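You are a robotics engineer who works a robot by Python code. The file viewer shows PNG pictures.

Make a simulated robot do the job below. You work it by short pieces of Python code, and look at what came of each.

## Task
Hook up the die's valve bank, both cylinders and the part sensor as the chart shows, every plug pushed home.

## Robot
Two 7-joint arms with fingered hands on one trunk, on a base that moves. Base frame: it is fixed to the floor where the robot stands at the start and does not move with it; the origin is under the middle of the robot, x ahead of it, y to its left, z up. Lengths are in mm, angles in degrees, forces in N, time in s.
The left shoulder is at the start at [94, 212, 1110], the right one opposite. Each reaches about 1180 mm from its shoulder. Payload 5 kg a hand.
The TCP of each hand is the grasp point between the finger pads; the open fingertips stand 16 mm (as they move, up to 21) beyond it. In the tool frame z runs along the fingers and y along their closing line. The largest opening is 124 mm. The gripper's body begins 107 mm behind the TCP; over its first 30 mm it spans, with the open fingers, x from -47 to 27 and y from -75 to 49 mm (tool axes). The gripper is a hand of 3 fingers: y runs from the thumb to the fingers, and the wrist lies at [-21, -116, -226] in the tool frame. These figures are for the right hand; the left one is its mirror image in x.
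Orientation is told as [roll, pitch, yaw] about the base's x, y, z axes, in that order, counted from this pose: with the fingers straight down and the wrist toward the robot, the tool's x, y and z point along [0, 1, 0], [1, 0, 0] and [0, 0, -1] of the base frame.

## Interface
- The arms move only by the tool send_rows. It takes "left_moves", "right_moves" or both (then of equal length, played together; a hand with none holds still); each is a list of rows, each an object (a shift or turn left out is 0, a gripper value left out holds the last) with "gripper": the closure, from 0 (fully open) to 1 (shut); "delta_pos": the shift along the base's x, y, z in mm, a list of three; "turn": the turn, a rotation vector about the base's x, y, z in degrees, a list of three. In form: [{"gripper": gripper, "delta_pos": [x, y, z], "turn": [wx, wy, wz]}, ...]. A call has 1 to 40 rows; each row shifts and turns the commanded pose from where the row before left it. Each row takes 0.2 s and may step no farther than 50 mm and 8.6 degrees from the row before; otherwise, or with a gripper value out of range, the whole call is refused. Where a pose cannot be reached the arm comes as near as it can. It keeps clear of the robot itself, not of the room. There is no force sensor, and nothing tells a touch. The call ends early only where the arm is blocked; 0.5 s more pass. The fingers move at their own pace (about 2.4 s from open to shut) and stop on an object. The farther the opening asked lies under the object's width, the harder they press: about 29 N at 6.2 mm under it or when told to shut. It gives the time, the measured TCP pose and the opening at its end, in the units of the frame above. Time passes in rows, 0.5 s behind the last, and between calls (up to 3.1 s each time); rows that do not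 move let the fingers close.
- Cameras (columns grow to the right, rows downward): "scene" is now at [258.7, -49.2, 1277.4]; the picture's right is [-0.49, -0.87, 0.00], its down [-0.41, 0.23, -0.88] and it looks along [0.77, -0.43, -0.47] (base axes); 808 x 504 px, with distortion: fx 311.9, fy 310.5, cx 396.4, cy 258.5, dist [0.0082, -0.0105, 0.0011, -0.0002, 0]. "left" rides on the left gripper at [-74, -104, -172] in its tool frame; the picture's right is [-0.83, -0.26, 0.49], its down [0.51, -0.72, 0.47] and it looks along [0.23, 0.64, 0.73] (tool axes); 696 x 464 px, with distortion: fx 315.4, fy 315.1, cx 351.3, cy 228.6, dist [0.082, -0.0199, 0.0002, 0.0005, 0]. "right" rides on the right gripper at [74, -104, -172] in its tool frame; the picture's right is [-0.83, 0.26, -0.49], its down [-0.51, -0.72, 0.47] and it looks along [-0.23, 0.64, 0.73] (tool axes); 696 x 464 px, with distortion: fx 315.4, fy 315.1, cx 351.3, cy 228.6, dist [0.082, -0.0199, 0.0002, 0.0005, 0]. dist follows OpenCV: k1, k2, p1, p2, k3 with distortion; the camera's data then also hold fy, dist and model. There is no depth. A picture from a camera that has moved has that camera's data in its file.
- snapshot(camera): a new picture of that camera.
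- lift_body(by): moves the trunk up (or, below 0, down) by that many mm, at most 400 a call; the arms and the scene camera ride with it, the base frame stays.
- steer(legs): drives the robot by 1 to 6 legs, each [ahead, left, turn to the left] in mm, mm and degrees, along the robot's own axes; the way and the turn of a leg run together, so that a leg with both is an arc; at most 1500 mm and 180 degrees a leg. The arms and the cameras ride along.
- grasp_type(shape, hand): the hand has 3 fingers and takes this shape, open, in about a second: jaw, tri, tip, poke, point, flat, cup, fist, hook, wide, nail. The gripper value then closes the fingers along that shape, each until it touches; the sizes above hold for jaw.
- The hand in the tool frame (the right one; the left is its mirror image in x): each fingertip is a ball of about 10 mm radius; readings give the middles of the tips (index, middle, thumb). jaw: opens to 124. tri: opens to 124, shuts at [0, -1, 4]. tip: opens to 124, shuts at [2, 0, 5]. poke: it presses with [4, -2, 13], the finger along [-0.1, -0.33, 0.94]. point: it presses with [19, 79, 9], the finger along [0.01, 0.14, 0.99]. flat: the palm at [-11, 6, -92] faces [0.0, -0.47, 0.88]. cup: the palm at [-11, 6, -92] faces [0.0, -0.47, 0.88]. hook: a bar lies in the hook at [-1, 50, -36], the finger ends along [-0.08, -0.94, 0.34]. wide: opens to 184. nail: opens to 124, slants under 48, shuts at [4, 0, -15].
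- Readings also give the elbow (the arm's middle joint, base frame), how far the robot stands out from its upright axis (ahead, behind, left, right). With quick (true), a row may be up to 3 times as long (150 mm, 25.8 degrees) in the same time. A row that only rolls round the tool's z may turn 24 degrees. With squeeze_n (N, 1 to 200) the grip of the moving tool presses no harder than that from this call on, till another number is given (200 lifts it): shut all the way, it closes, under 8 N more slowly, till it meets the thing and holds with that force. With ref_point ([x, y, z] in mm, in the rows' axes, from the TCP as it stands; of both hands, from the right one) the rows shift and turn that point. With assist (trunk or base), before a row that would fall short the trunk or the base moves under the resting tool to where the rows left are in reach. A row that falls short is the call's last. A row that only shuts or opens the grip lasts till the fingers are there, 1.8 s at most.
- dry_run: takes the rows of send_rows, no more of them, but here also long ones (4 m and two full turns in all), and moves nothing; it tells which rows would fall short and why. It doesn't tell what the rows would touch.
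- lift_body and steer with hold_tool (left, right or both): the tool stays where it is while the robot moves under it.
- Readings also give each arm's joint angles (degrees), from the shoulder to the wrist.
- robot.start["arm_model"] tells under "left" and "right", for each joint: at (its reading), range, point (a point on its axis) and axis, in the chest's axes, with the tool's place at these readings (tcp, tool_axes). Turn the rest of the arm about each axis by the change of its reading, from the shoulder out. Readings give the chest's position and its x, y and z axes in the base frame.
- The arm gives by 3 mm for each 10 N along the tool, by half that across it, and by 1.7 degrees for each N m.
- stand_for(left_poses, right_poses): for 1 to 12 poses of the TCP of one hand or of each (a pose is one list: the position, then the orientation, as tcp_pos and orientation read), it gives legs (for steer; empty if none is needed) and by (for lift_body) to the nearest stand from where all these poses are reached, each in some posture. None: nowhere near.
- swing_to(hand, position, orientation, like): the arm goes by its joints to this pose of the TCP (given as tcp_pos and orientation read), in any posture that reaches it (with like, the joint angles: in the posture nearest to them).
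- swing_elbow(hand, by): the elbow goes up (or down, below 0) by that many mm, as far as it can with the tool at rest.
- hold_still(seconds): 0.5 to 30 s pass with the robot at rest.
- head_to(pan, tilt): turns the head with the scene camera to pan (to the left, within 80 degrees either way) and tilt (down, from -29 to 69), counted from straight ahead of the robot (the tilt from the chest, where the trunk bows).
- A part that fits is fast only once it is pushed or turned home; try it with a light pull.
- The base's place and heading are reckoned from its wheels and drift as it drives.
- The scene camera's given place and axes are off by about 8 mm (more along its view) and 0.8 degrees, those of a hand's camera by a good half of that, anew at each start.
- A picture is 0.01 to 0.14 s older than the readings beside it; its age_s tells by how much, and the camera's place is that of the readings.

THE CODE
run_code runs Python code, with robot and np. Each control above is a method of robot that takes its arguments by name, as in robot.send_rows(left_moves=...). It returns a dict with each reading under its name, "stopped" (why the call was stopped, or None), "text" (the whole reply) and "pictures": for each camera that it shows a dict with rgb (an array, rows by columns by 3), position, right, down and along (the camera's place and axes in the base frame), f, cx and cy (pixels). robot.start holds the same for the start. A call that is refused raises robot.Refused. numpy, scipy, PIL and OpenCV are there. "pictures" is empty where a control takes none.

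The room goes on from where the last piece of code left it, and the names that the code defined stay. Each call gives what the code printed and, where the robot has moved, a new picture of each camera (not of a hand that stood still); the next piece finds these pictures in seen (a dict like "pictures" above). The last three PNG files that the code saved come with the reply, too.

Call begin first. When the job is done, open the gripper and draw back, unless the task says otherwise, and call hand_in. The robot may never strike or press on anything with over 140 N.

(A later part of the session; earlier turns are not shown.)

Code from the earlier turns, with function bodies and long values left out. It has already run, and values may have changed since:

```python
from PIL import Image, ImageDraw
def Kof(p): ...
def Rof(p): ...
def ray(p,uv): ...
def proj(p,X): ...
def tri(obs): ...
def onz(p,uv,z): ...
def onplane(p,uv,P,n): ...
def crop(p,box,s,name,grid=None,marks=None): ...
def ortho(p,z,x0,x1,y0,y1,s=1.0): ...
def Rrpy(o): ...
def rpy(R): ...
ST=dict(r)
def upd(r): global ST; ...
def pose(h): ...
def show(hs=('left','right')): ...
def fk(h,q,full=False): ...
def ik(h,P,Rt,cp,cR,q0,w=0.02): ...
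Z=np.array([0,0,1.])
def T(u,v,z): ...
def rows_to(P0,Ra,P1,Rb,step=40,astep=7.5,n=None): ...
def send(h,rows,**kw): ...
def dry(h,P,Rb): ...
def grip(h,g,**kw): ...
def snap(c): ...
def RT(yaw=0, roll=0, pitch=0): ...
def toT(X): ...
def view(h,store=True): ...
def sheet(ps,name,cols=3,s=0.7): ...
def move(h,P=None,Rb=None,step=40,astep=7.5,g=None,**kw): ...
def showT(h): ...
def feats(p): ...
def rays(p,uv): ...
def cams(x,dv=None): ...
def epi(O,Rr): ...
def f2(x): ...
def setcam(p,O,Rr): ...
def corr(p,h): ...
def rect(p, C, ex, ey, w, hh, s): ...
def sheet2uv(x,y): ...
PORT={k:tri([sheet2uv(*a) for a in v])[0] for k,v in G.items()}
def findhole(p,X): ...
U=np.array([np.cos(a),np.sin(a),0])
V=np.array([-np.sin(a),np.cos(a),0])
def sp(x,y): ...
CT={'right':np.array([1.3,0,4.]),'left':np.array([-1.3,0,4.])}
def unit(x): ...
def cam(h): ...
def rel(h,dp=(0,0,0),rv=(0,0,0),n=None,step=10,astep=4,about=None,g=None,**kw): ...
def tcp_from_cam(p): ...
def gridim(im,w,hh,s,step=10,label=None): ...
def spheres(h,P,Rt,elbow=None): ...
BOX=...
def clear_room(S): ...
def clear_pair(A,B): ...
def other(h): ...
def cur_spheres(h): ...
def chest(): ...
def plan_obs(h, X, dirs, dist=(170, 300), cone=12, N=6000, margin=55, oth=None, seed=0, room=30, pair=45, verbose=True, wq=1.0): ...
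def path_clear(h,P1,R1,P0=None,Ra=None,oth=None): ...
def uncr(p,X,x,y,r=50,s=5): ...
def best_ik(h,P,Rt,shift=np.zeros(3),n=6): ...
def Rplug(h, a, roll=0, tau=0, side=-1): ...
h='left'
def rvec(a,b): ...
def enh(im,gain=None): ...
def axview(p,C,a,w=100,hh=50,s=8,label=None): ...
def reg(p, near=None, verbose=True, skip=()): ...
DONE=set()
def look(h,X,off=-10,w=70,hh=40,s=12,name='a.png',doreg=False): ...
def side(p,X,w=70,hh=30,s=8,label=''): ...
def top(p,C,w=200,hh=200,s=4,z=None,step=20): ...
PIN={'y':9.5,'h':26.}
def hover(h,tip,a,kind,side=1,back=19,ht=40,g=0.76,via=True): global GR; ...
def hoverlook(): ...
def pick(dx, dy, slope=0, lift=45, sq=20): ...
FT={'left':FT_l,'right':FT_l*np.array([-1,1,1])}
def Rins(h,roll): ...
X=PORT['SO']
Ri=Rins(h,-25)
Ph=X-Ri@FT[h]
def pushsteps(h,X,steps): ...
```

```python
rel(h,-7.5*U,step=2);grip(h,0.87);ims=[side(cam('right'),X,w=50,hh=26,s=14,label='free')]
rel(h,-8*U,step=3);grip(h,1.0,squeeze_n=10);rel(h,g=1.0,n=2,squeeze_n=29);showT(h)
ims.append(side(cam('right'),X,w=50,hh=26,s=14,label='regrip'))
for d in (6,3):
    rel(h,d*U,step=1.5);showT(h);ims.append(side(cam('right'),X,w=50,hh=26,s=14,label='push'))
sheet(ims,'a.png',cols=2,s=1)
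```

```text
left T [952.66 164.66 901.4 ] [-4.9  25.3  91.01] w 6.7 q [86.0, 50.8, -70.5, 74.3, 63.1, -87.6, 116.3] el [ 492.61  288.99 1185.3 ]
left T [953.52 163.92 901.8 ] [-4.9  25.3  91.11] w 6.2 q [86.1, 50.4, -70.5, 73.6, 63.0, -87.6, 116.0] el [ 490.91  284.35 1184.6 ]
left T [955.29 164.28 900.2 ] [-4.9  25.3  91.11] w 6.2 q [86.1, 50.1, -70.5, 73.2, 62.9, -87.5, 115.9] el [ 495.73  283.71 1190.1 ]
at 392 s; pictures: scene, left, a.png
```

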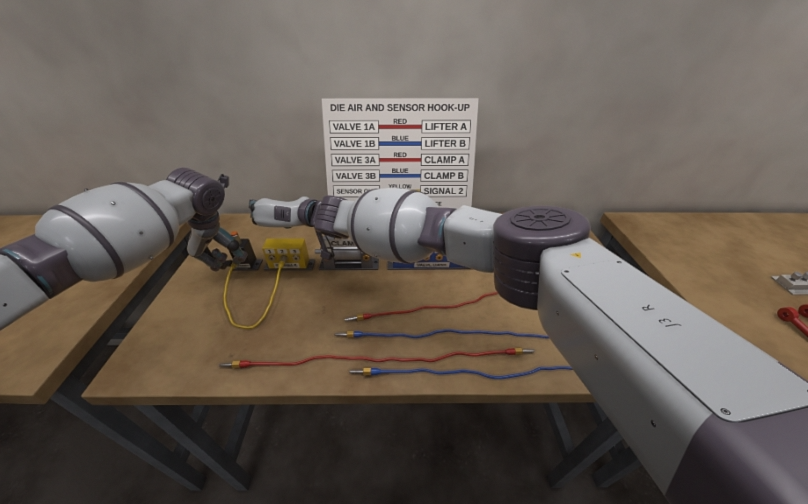

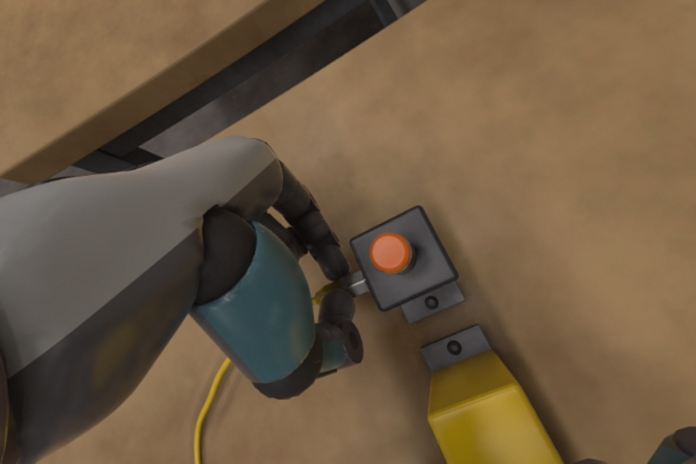

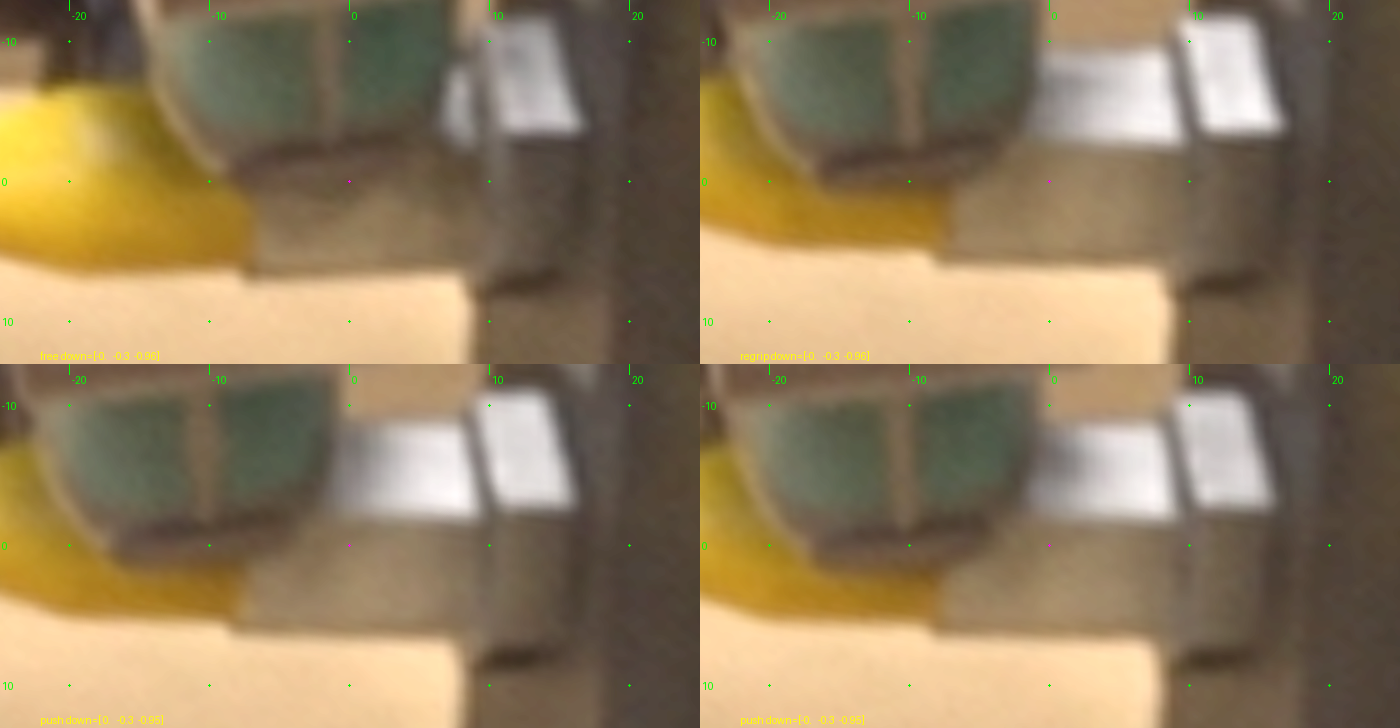

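```python
def release(h,X,unload,g=0.84,look_=True):
    rel(h,-unload*U,step=2);grip(h,g)
    P,Rt=pose(h);rel(h,-25*Rt[:,2]-3*U,step=8);rel(h,-40*Rt[:,2]-35*U,step=15);showT(h)
    sheet([axview(q,X-10*U,U,w=70,hh=30,s=12)[0] for q in (cam(h),cam(other(h)))],'a.png',cols=1,s=1)
release(h,X,7.5);DONE.add('SO')
rel('right',-120*U+60*Z-60*V,step=30);move('right',T(780,-700,1100),RT(20));showT('right')
move('left',T(800,150,1060),RT(30));showT('left')
sc=snap('scene')
Image.fromarray(gridim(rect(sc,T(830,-270,865),-V,-U,1300,500,1.2),1300,500,1.2,step=100)).save('b.png')
```

```text
left T [908.39 191.8  960.3 ] [-5.1  25.1  91.11] w 20.4 q [87.5, 58.2, -68.9, 83.5, 65.8, -91.7, 117.2] el [ 450.5   325.46 1213.8 ]
right T [ 779.89 -698.5  1101.1 ] [ 0.1  -0.3  19.91] w 11.4 q [67.6, 77.6, -40.1, 112.5, 78.5, -64.0, 11.3] el [ 282.33 -945.01 1244.2 ]
left T [ 801.13  150.87 1058.8 ] [ 0.2   0.   30.21] w 20.4 q [92.8, 74.2, -73.6, 117.9, 50.2, -82.1, 75.6] el [ 348.07  387.71 1273.  ]
at 405 s; pictures: scene, right, left, a.png, b.png
```

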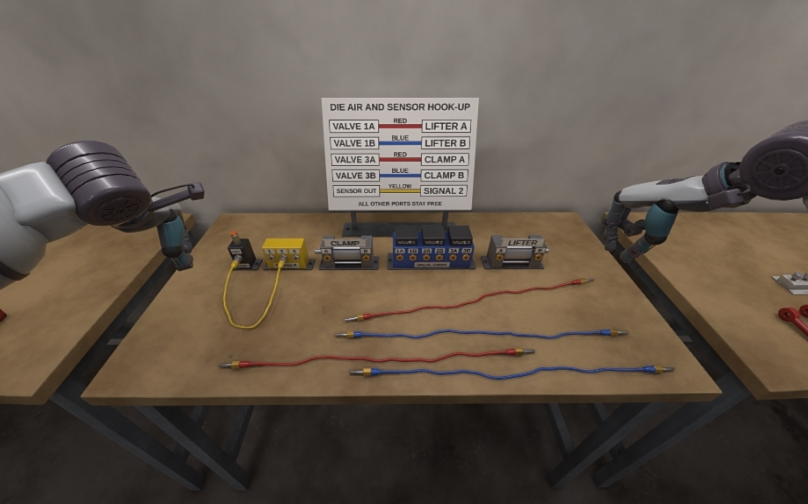

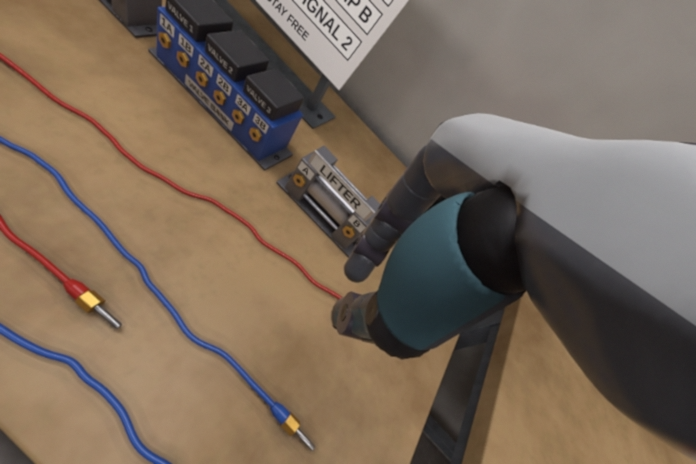

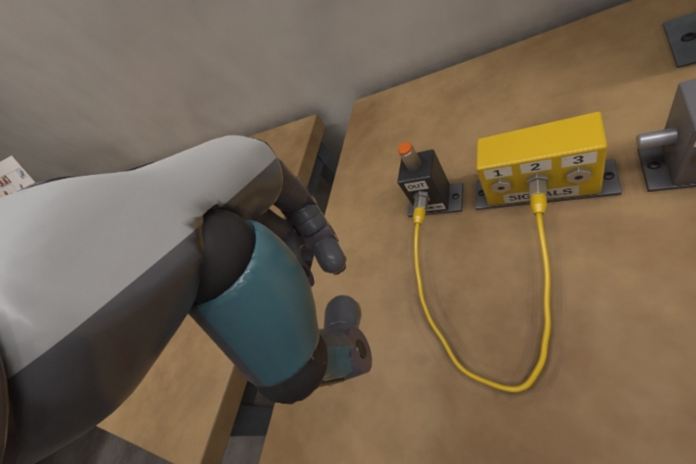

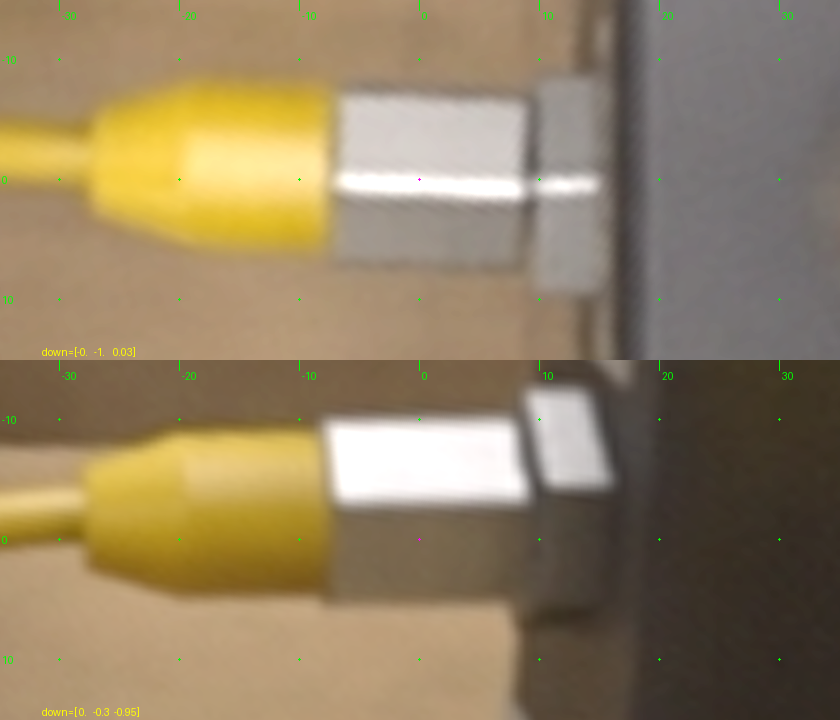

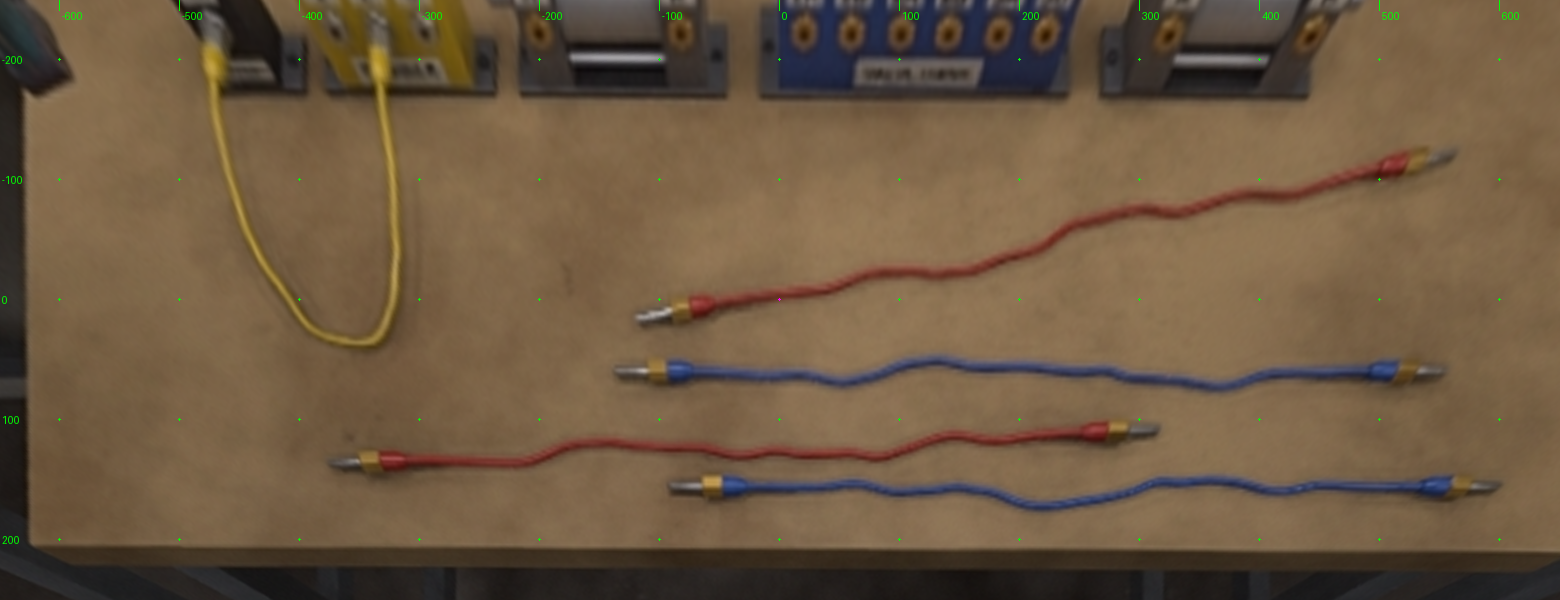

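```python
move('left',T(780,300,1100),RT(0));showT('left')
move('right',T(800,-290,1020),RT(0),step=35);showT('right')
p=cam('right')
Image.fromarray(top(p,T(740,-180,867.4),w=260,hh=240,s=4)).save('a.png')
```

```text
left T [ 779.65  299.08 1101.  ] [-0.3  -0.1  -0.09] w 20.4 q [90.9, 88.8, -68.8, 105.3, 78.5, -56.9, 20.4] el [ 232.85  418.34 1309.4 ]
right T [ 800.84 -290.32 1019.9 ] [0.1  0.2  0.01] w 11.4 q [77.0, 30.4, -60.2, 117.2, 33.2, -98.6, 64.9] el [ 543.73 -704.36 1091.2 ]
at 410 s; pictures: scene, right, left, a.png
```

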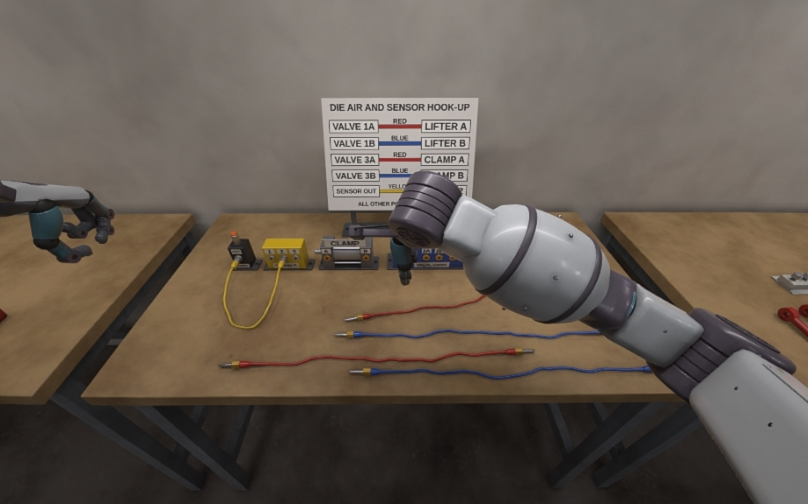

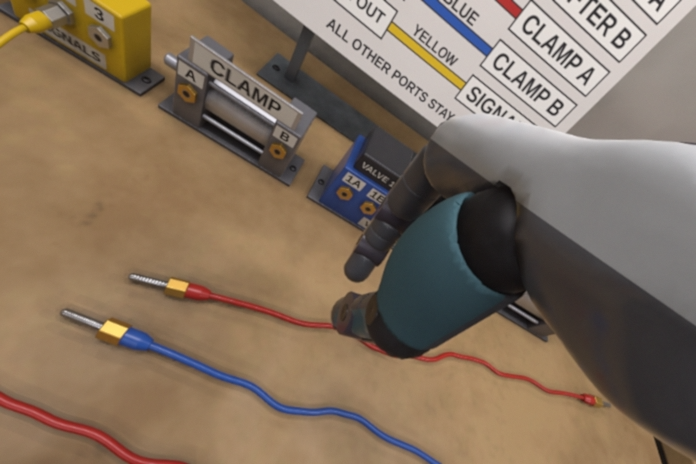

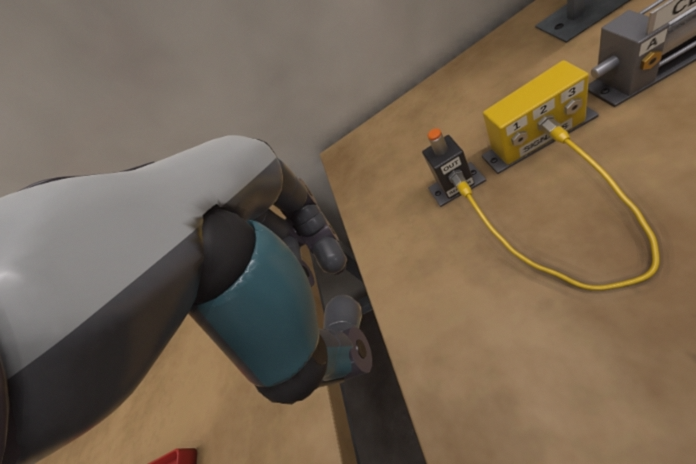

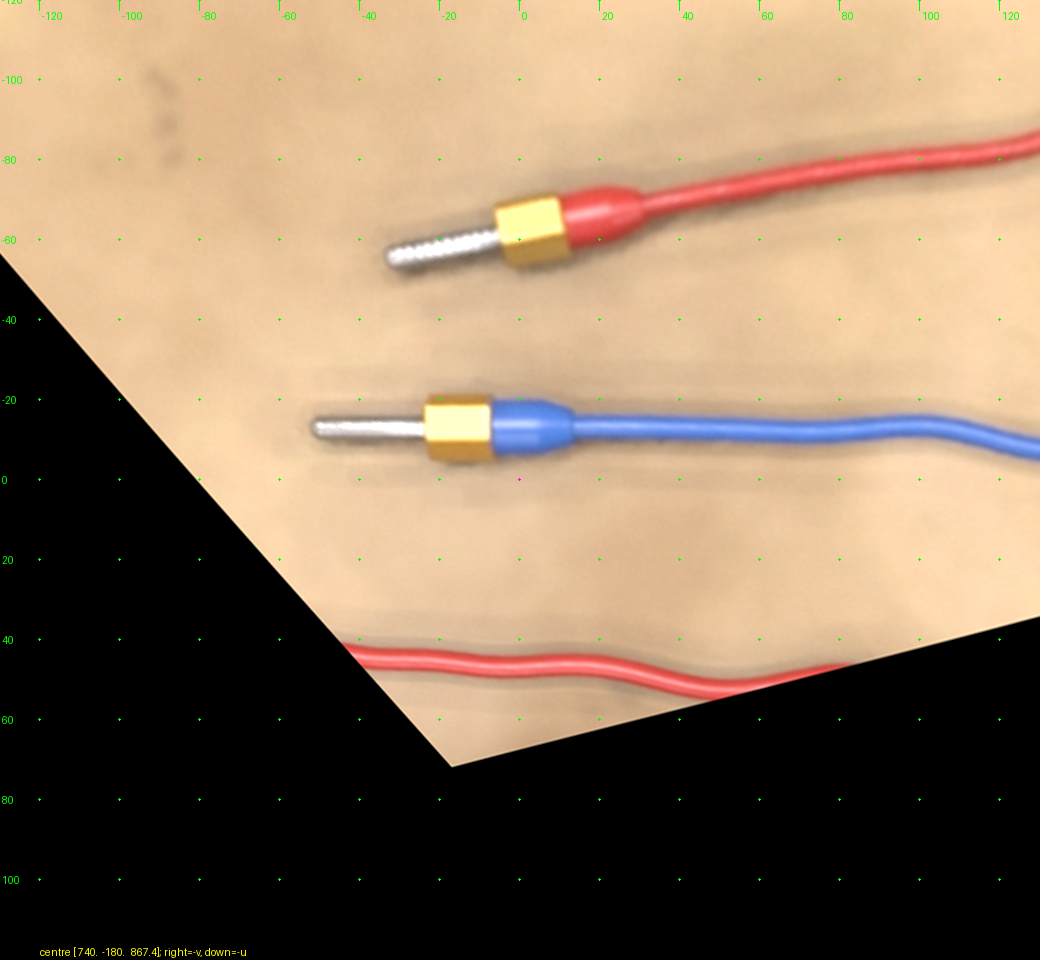

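```python
PIN['h']=28.
h='right';a_=unit(T(-0.18,0.98,0));C=T(801.8,-184,873.5)
Rg=Rplug(h,a_,side=1);Pg=C-Rg@CT[h]
grip(h,0.78)
move(h,Pg+40*Z,Rg,step=25);rel(h,Pg-pose(h)[0],step=8);showT(h)
grip(h,0.93,squeeze_n=3);upd(robot.hold_still(seconds=0.5));showT(h)
rel(h,38*U-8*V,step=8);grip(h,0.78);rel(h,70*Z,step=15);showT(h)
p=cam('right')
Image.fromarray(top(p,T(800,-180,867.4),w=200,hh=160,s=5)).save('a.png')
```

```text
right T [ 803.83 -187.11  878.4 ] [-0.2   0.2  10.31] w 24.2 q [71.0, 22.1, -69.9, 105.6, 23.5, -83.9, 60.8] el [ 535.89 -637.37 1035.9 ]
right T [ 803.65 -187.24  878.8 ] [-0.2   0.1  10.31] w 11.5 q [71.0, 22.1, -69.9, 105.7, 23.5, -83.9, 60.8] el [ 537.02 -636.93 1032.9 ]
right T [ 841.7  -195.04  948.7 ] [-0.2   0.   10.41] w 28.3 q [76.4, 21.6, -66.3, 104.2, 29.5, -86.5, 57.4] el [ 564.11 -634.12 1075.  ]
at 420 s; pictures: scene, right, a.png
```

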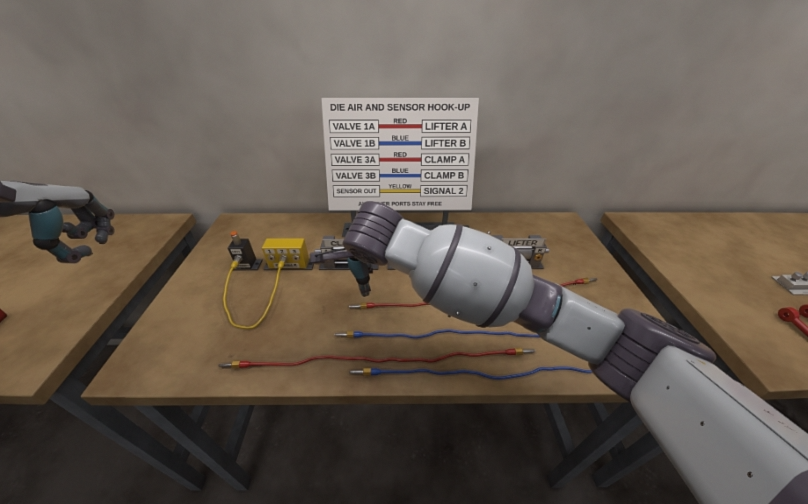

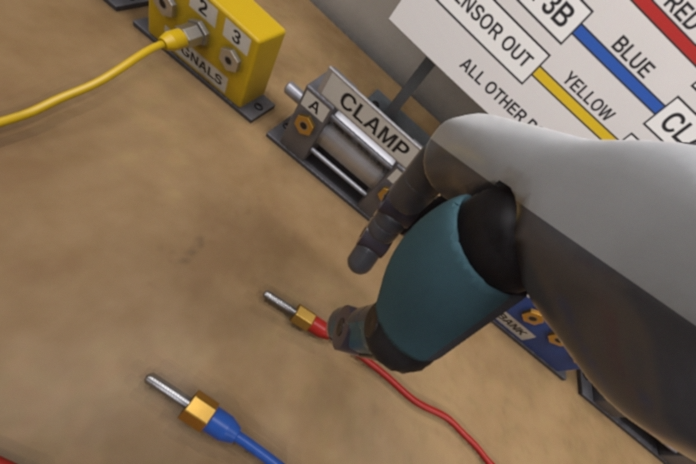

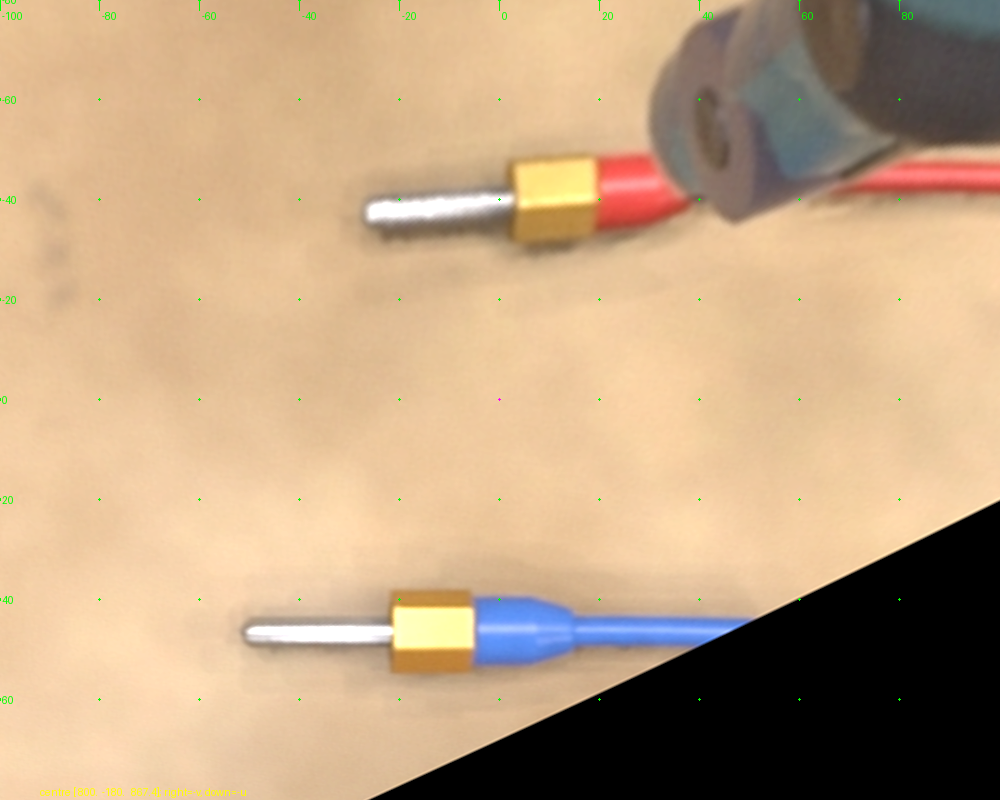

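```python
upd(robot.grasp_type(shape='nail',hand=h));grip(h,0.76,squeeze_n=20)
upd(robot.swing_elbow(hand=h,by=70))
p=hover(h,T(837.5,-153,0),T(-0.075,1,0),'h',back=20)
```

```text
every row is in reach (57, 343)
right T [ 841.2  -200.05  894.5 ] [0.   0.   4.31] w 29.7 q [83.1, 23.7, -81.0, 101.8, 30.5, -80.7, 72.7] el [ 581.18 -646.64 1113.  ]
tcp [ 842.01 -199.5   893.13] plan [ 841.09 -200.87  895.  ]
at 427 s; pictures: scene, right, a.png
```

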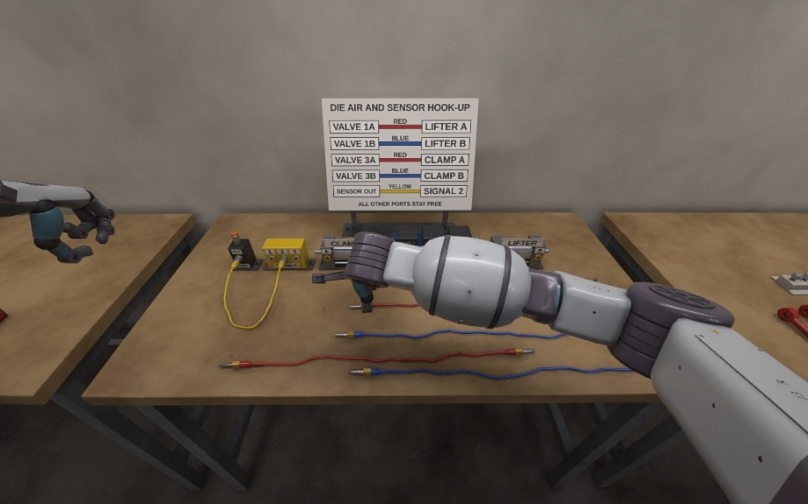

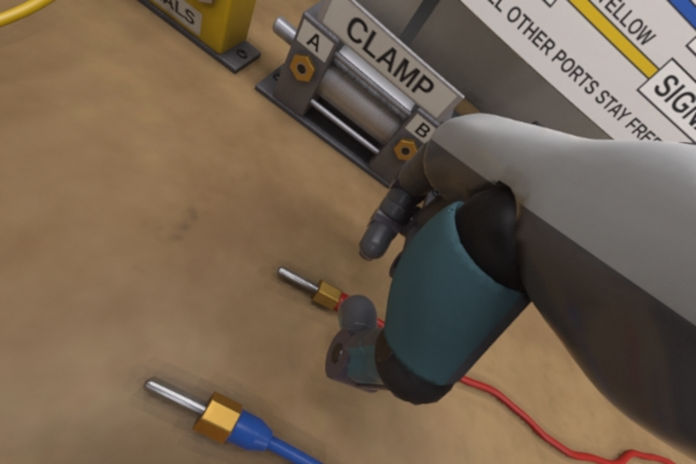

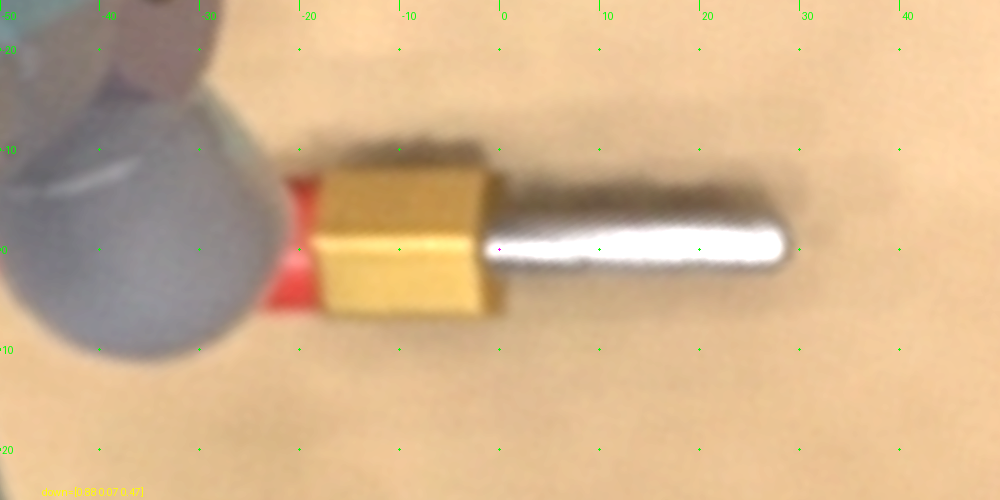

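```python
PIN['h']=29.7
pick(-0.7,-0.6)
```

```text
right T [ 839.11 -202.82  856.8 ] [0.   0.   4.31] w 29.7 q [81.1, 23.8, -82.6, 100.1, 28.1, -78.0, 73.6] el [ 574.41 -647.01 1097.6 ]
widths [11.4, 11.0, 7.3, 6.2, 5.6, 5.5]
right T [ 838.44 -201.02  900.9 ] [0.   0.   4.31] w 5.5 q [83.5, 24.1, -80.9, 102.7, 30.9, -81.3, 72.9] el [ 582.5  -651.06 1115.3 ]
at 436 s; pictures: scene, right, a.png
```

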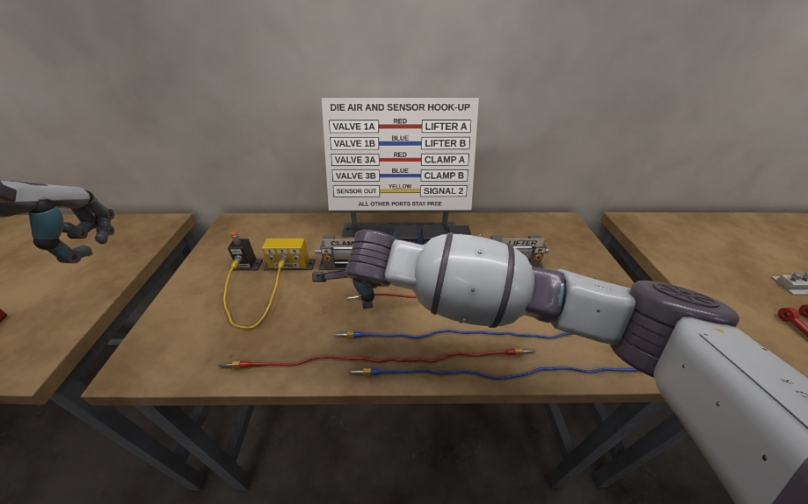

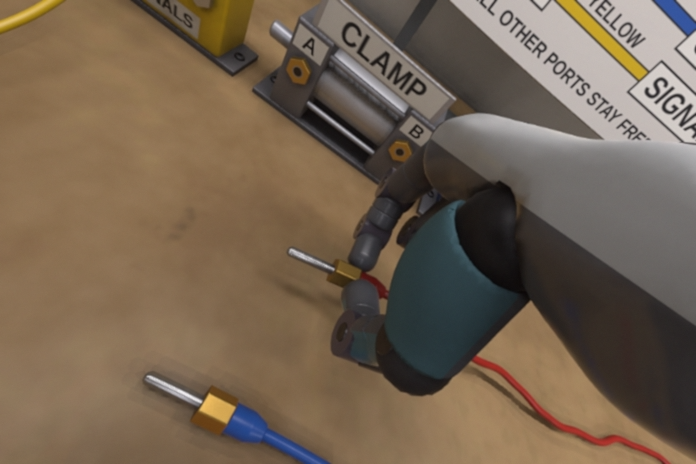

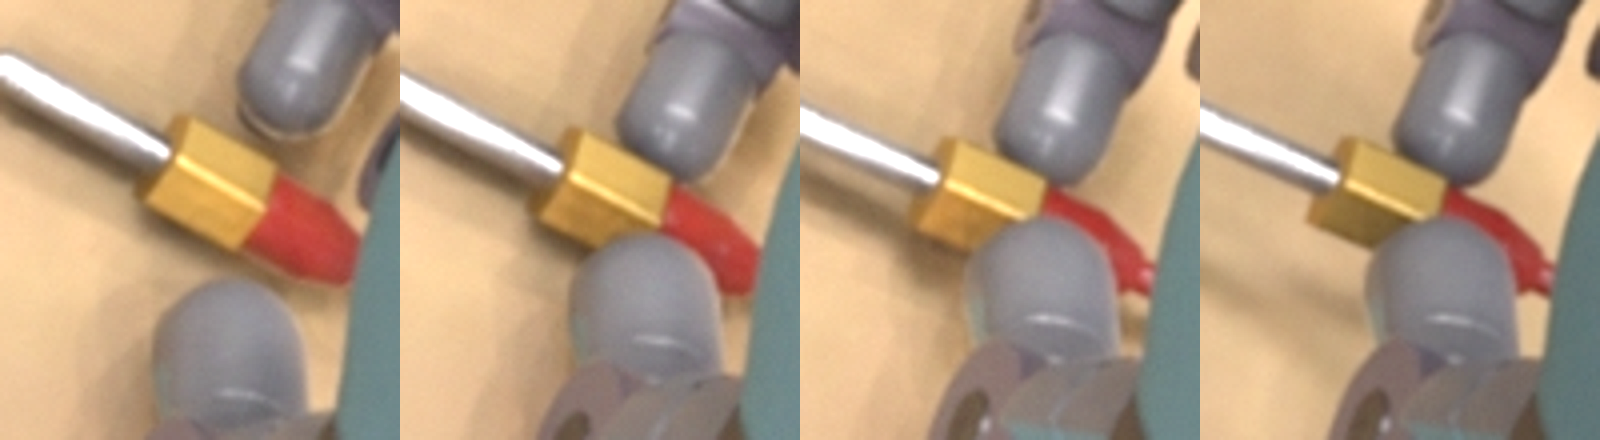

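```python
def carry(h,k,roll,stand=70,vias=(),step=12,astep=4):
    global X,Ri,Ph
    X=PORT[k];Ri=Rins(h,roll);Ph=X-Ri@FT[h]-(GR['back']-19)*U
    P0,Ra=pose(h);rows=[]
    for Pv,Rv in list(vias)+[(Ph-stand*U,Ri)]:
        rows+=rows_to(P0,Ra,Pv,Rv,30,7.5);P0,Ra=Pv,Rv
    d=robot.dry_run(**{h+'_moves':rows[:40]})['text'].split('\n')[0];print(d)
    if 'every row' not in d:return False
    for Pv,Rv in list(vias)+[(Ph-stand*U,Ri)]:
        r=move(h,Pv,Rv,step=step,astep=astep)
        if r.get('short'):return False
    showT(h);return True
def obs_for(h,stand=70,d=None,**kw):
    oth=np.r_[cur_spheres(h),cur_spheres(h)+np.r_[stand*U,0]]
    s=1 if h=='right' else -1
    args=dict(dist=(170,330),cone=9,N=30000,wq=1.5,margin=85,room=28,oth=oth,pair=35);args.update(kw)
    o=plan_obs(other(h),X-35*U,T(-0.15,0.93*s,0.33) if d is None else d,**args)
    if o is not None:print(path_clear(other(h),*o),dry(other(h),*o).split('\n')[0])
    return o
BOX.append(((770,20,860),(977,185,920)))
ok=carry(h,'1A',25)
if ok:o=obs_for(h)
```

```text
every row is in reach
right T [ 888.75 -284.91  900.1 ] [  7.7   25.   -90.29] w 5.5 q [71.2, 16.2, -53.0, 88.2, 36.6, -113.6, 141.7] el [ 554.7 -594.3 1036.5]
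obs left [1041.24 -171.85 1036.93] [  64.88  -31.59 -107.72] D 274 [-0.2   0.94  0.28] q [ 95.  44. -95.  77.  26.  33.   2.] clear 31 49
(31, 54) every row is in reach
at 441 s; pictures: scene, right
```

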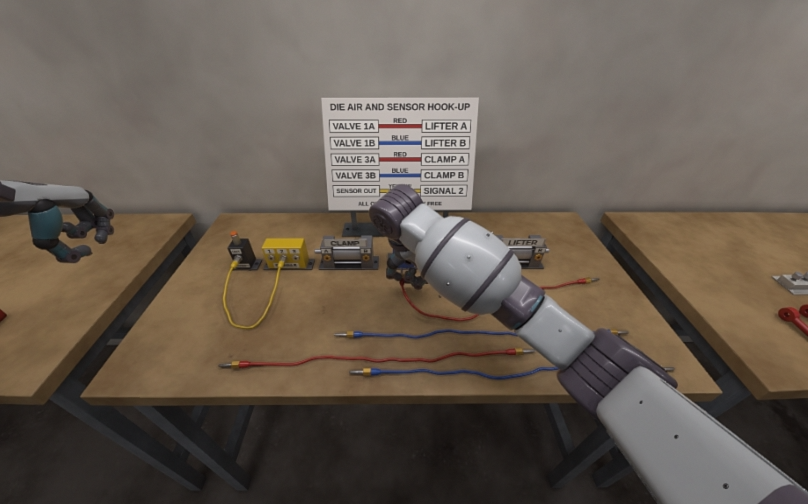

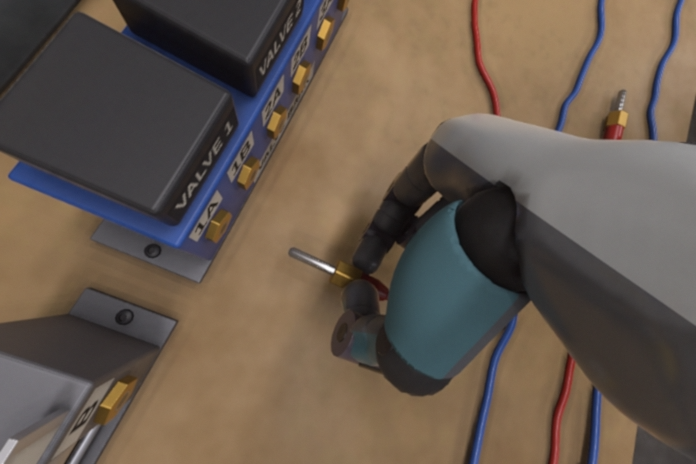

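```python
upd(robot.swing_elbow(hand='right',by=90));showT('right')
grip('left',0.95)
print(path_clear('left',*o))
move('left',o[0]+60*V+30*Z-40*U,o[1],step=30);move('left',*o,step=15);showT('left')
rel(h,27*U,step=8);showT(h)
def look(h,X,off=-22,w=84,hh=36,s=12,name='a.png',doreg=False):
    pl=cam(h);pr=cam(other(h))
    r=[axview(q,X+off*U,U,w=w,hh=hh,s=s) for q in (pl,pr)]
    sheet([x[0] for x in r],name,cols=1,s=1)
    global NN;NN=np.array([x[1] for x in r])
    return pl,pr
pl,pr=look(h,X,off=-25)
```

```text
right T [ 888.67 -284.52  900.2 ] [  7.7   24.9  -90.19] w 5.5 q [85.1, 22.8, -74.5, 88.1, 55.6, -101.9, 153.4] el [ 590.65 -639.08 1128.7 ]
(31, 54)
left T [1041.52 -171.33 1035.9 ] [  64.9   -31.5  -107.59] w 5.6 q [62.9, 33.2, -37.0, 76.8, 128.8, -39.6, -128.1] el [ 489.69  179.97 1029.4 ]
right T [ 915.09 -283.89  900.5 ] [  7.7   25.   -90.09] w 5.2 q [86.2, 21.0, -74.3, 83.0, 55.5, -100.6, 150.3] el [ 600.27 -626.28 1139.5 ]
at 452 s; pictures: scene, right, left, a.png
```

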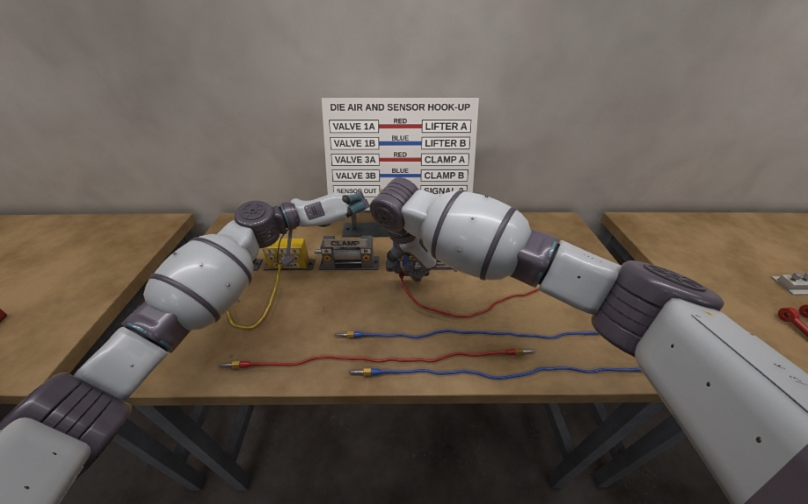

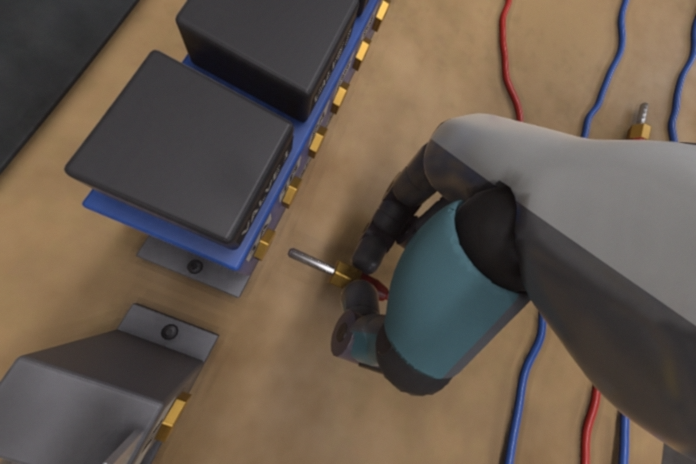

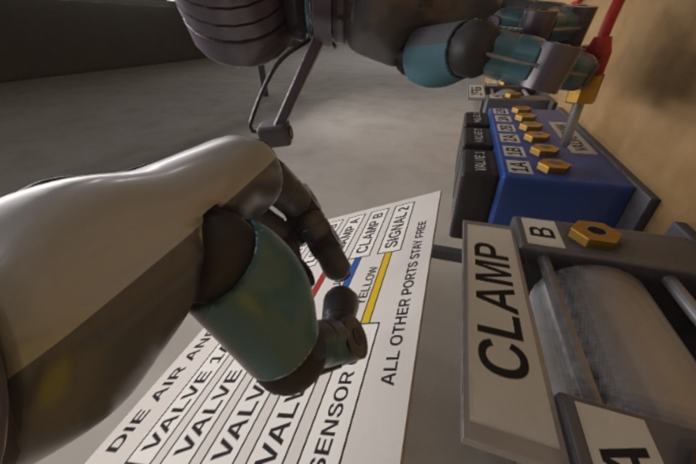

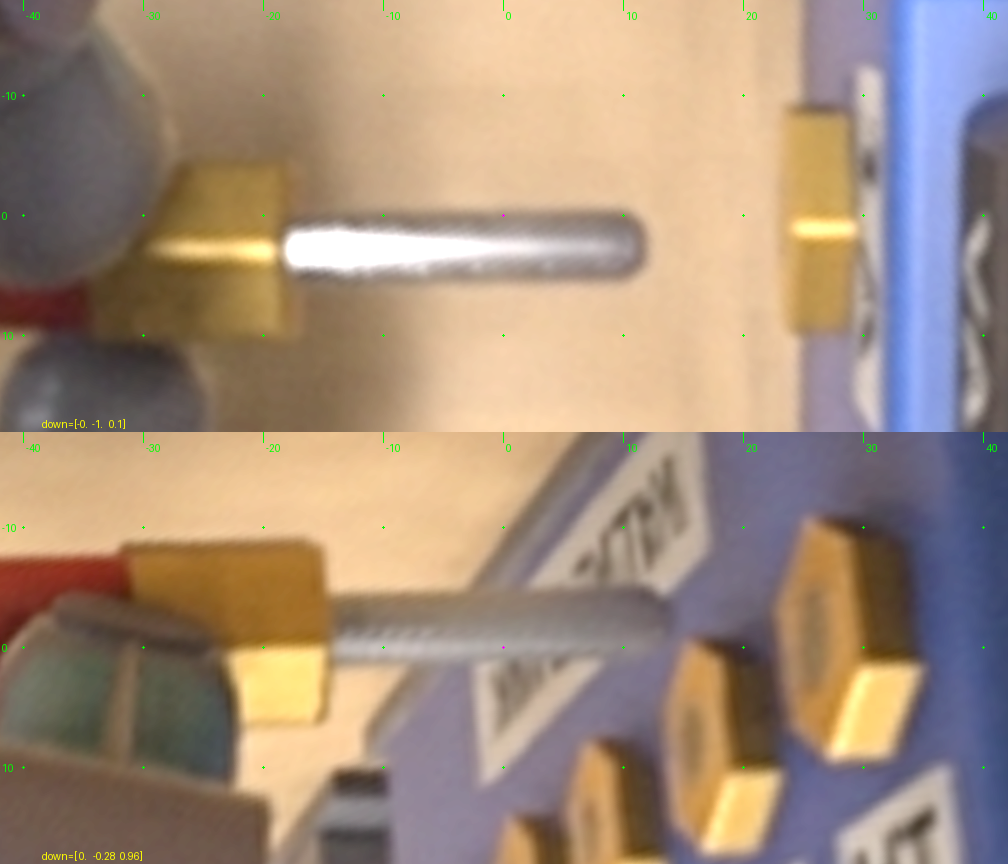

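```python
def align(h,d,s,gap,adv=0):
    A=np.array([[n@V,n@Z] for n in NN]);e=np.linalg.solve(A,d);sl=np.linalg.solve(A,s)
    print('offset v,z',e,'slope deg',np.degrees(sl))
    rel(h,-e[0]*V-e[1]*Z,rv=rvec(U+sl[0]*V+sl[1]*Z,U),about=X-gap*U+e[0]*V+e[1]*Z,step=3,astep=2)
    if adv:rel(h,adv*U,step=4)
    showT(h)
align(h,[2.2,-1.4],[-0.007,-0.033],12.5,adv=8.5)
pl,pr=look(h,X,off=-20)
```

```text
offset v,z [-2.42 -2.16] slope deg [ 0.22 -1.91]
right T [ 923.8  -281.59  899.7 ] [  9.8   24.9  -89.49] w 5.2 q [86.1, 20.8, -74.5, 82.9, 53.7, -99.5, 150.7] el [ 602.04 -622.44 1136.  ]
at 454 s; pictures: scene, right, a.png
```

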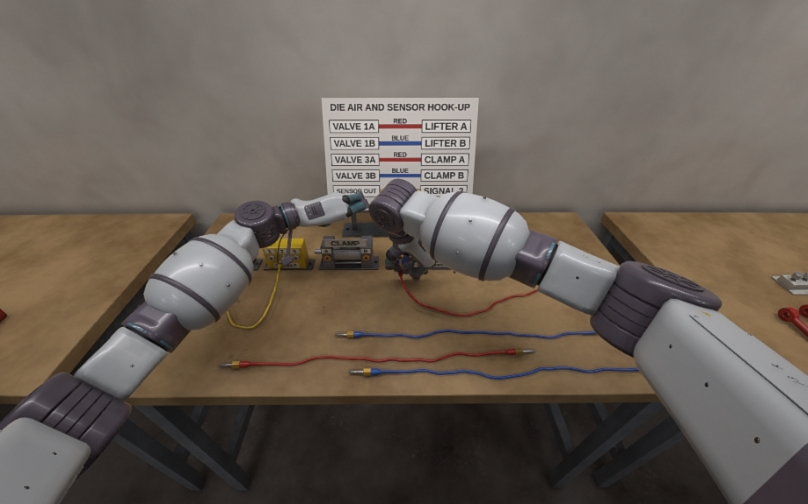

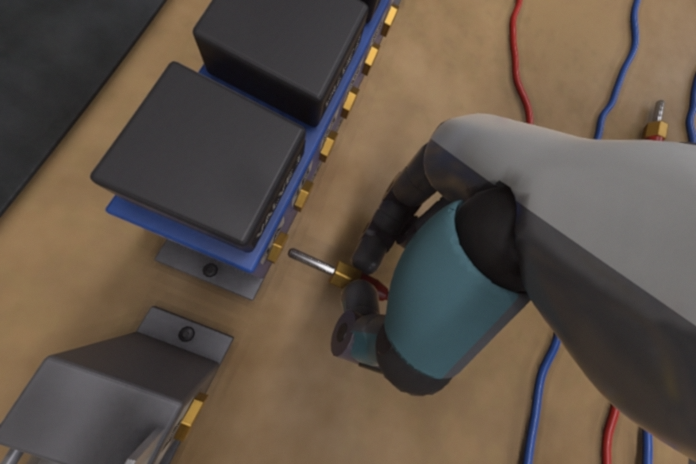

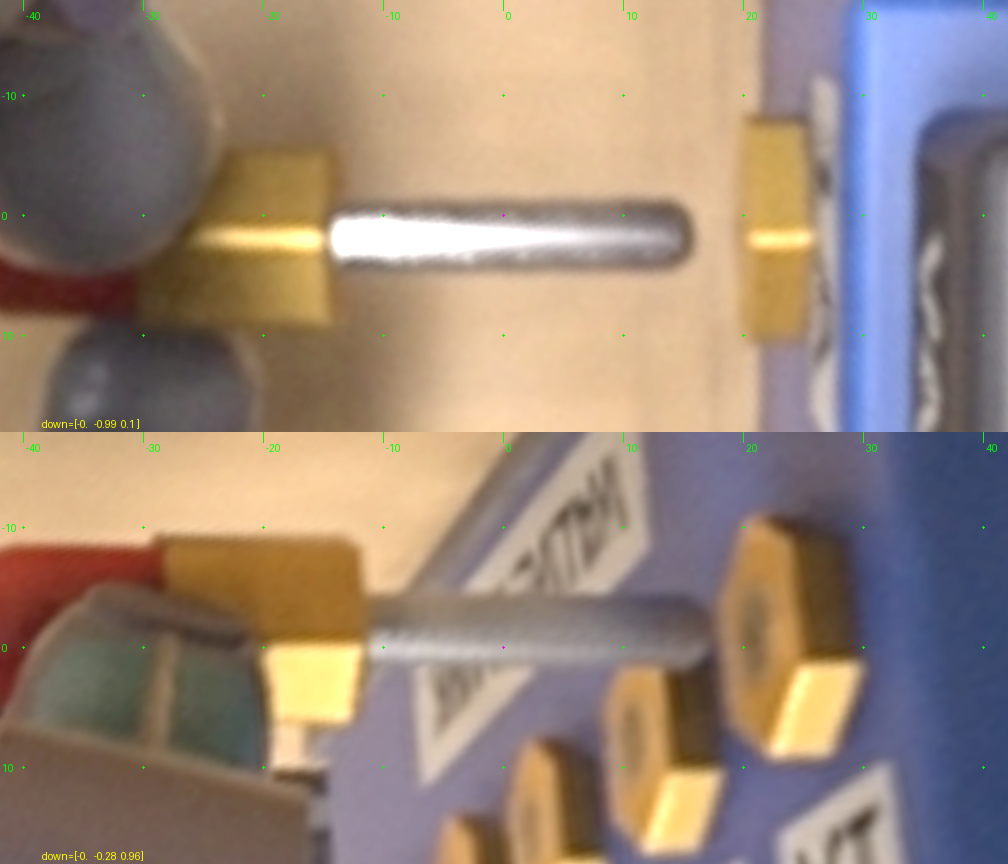

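```python
rel(h,0.5*V+0.3*Z,n=1)
rel(h,10*U,step=2);showT(h);rel(h,12*U,step=3);showT(h)
pl,pr=look(h,X,off=-15)
```

```text
right T [ 934.72 -281.08  899.6 ] [  9.8   24.9  -89.39] w 5.2 q [86.5, 20.0, -74.3, 80.8, 53.5, -99.0, 149.5] el [ 601.39 -619.31 1134.4 ]
right T [ 944.02 -281.62  900.9 ] [  9.9   24.9  -89.49] w 4.9 q [87.3, 19.3, -74.9, 78.6, 53.9, -98.0, 148.6] el [ 607.03 -613.96 1142.1 ]
at 457 s; pictures: scene, right, a.png
```

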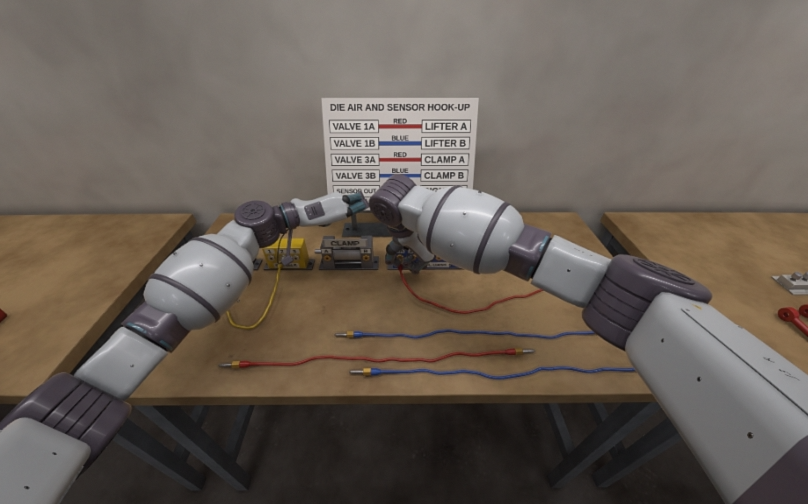

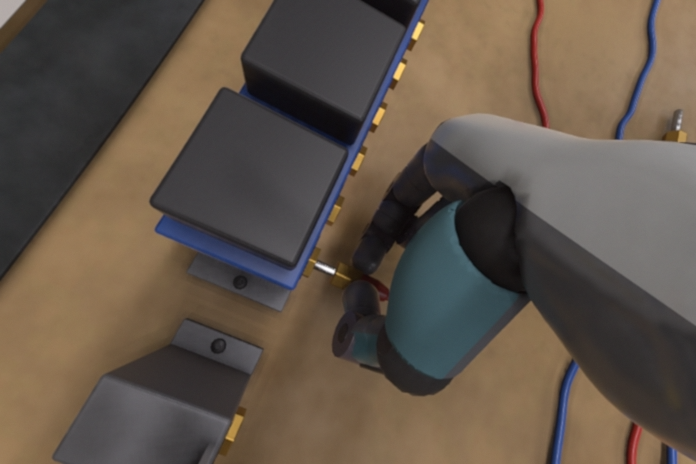

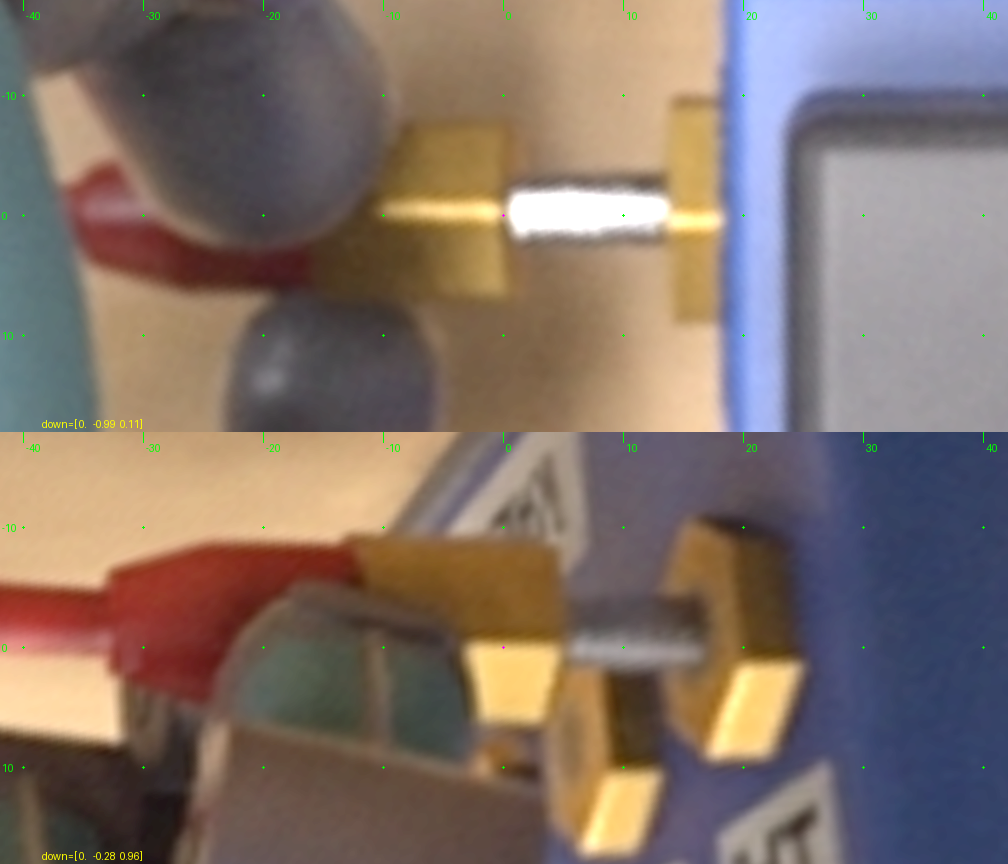

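```python
rel(h,g=1.0,n=1,squeeze_n=29)
pushsteps(h,X,(8,5,4,3))
```

```text
right T [ 948.94 -280.2   901.1 ] [  9.8   24.9  -89.79] w 4.9 q [87.4, 18.9, -74.7, 77.4, 53.9, -97.9, 148.1] el [ 606.79 -612.79 1143.  ]
right T [ 955.65 -281.57  901.1 ] [  9.8   24.8  -89.79] w 4.2 q [87.6, 18.4, -74.6, 76.2, 53.8, -97.6, 147.4] el [ 612.11 -607.41 1145.3 ]
right T [ 958.57 -281.38  900.2 ] [  9.8   24.8  -89.79] w 4.2 q [87.7, 18.1, -74.5, 75.4, 53.7, -97.4, 147.0] el [ 611.61 -604.96 1145.5 ]
right T [ 959.08 -281.38  900.2 ] [  9.8   24.8  -89.69] w 4.2 q [87.7, 18.0, -74.5, 75.2, 53.7, -97.3, 146.8] el [ 609.55 -603.85 1143.8 ]
at 462 s; pictures: scene, right, a.png
```

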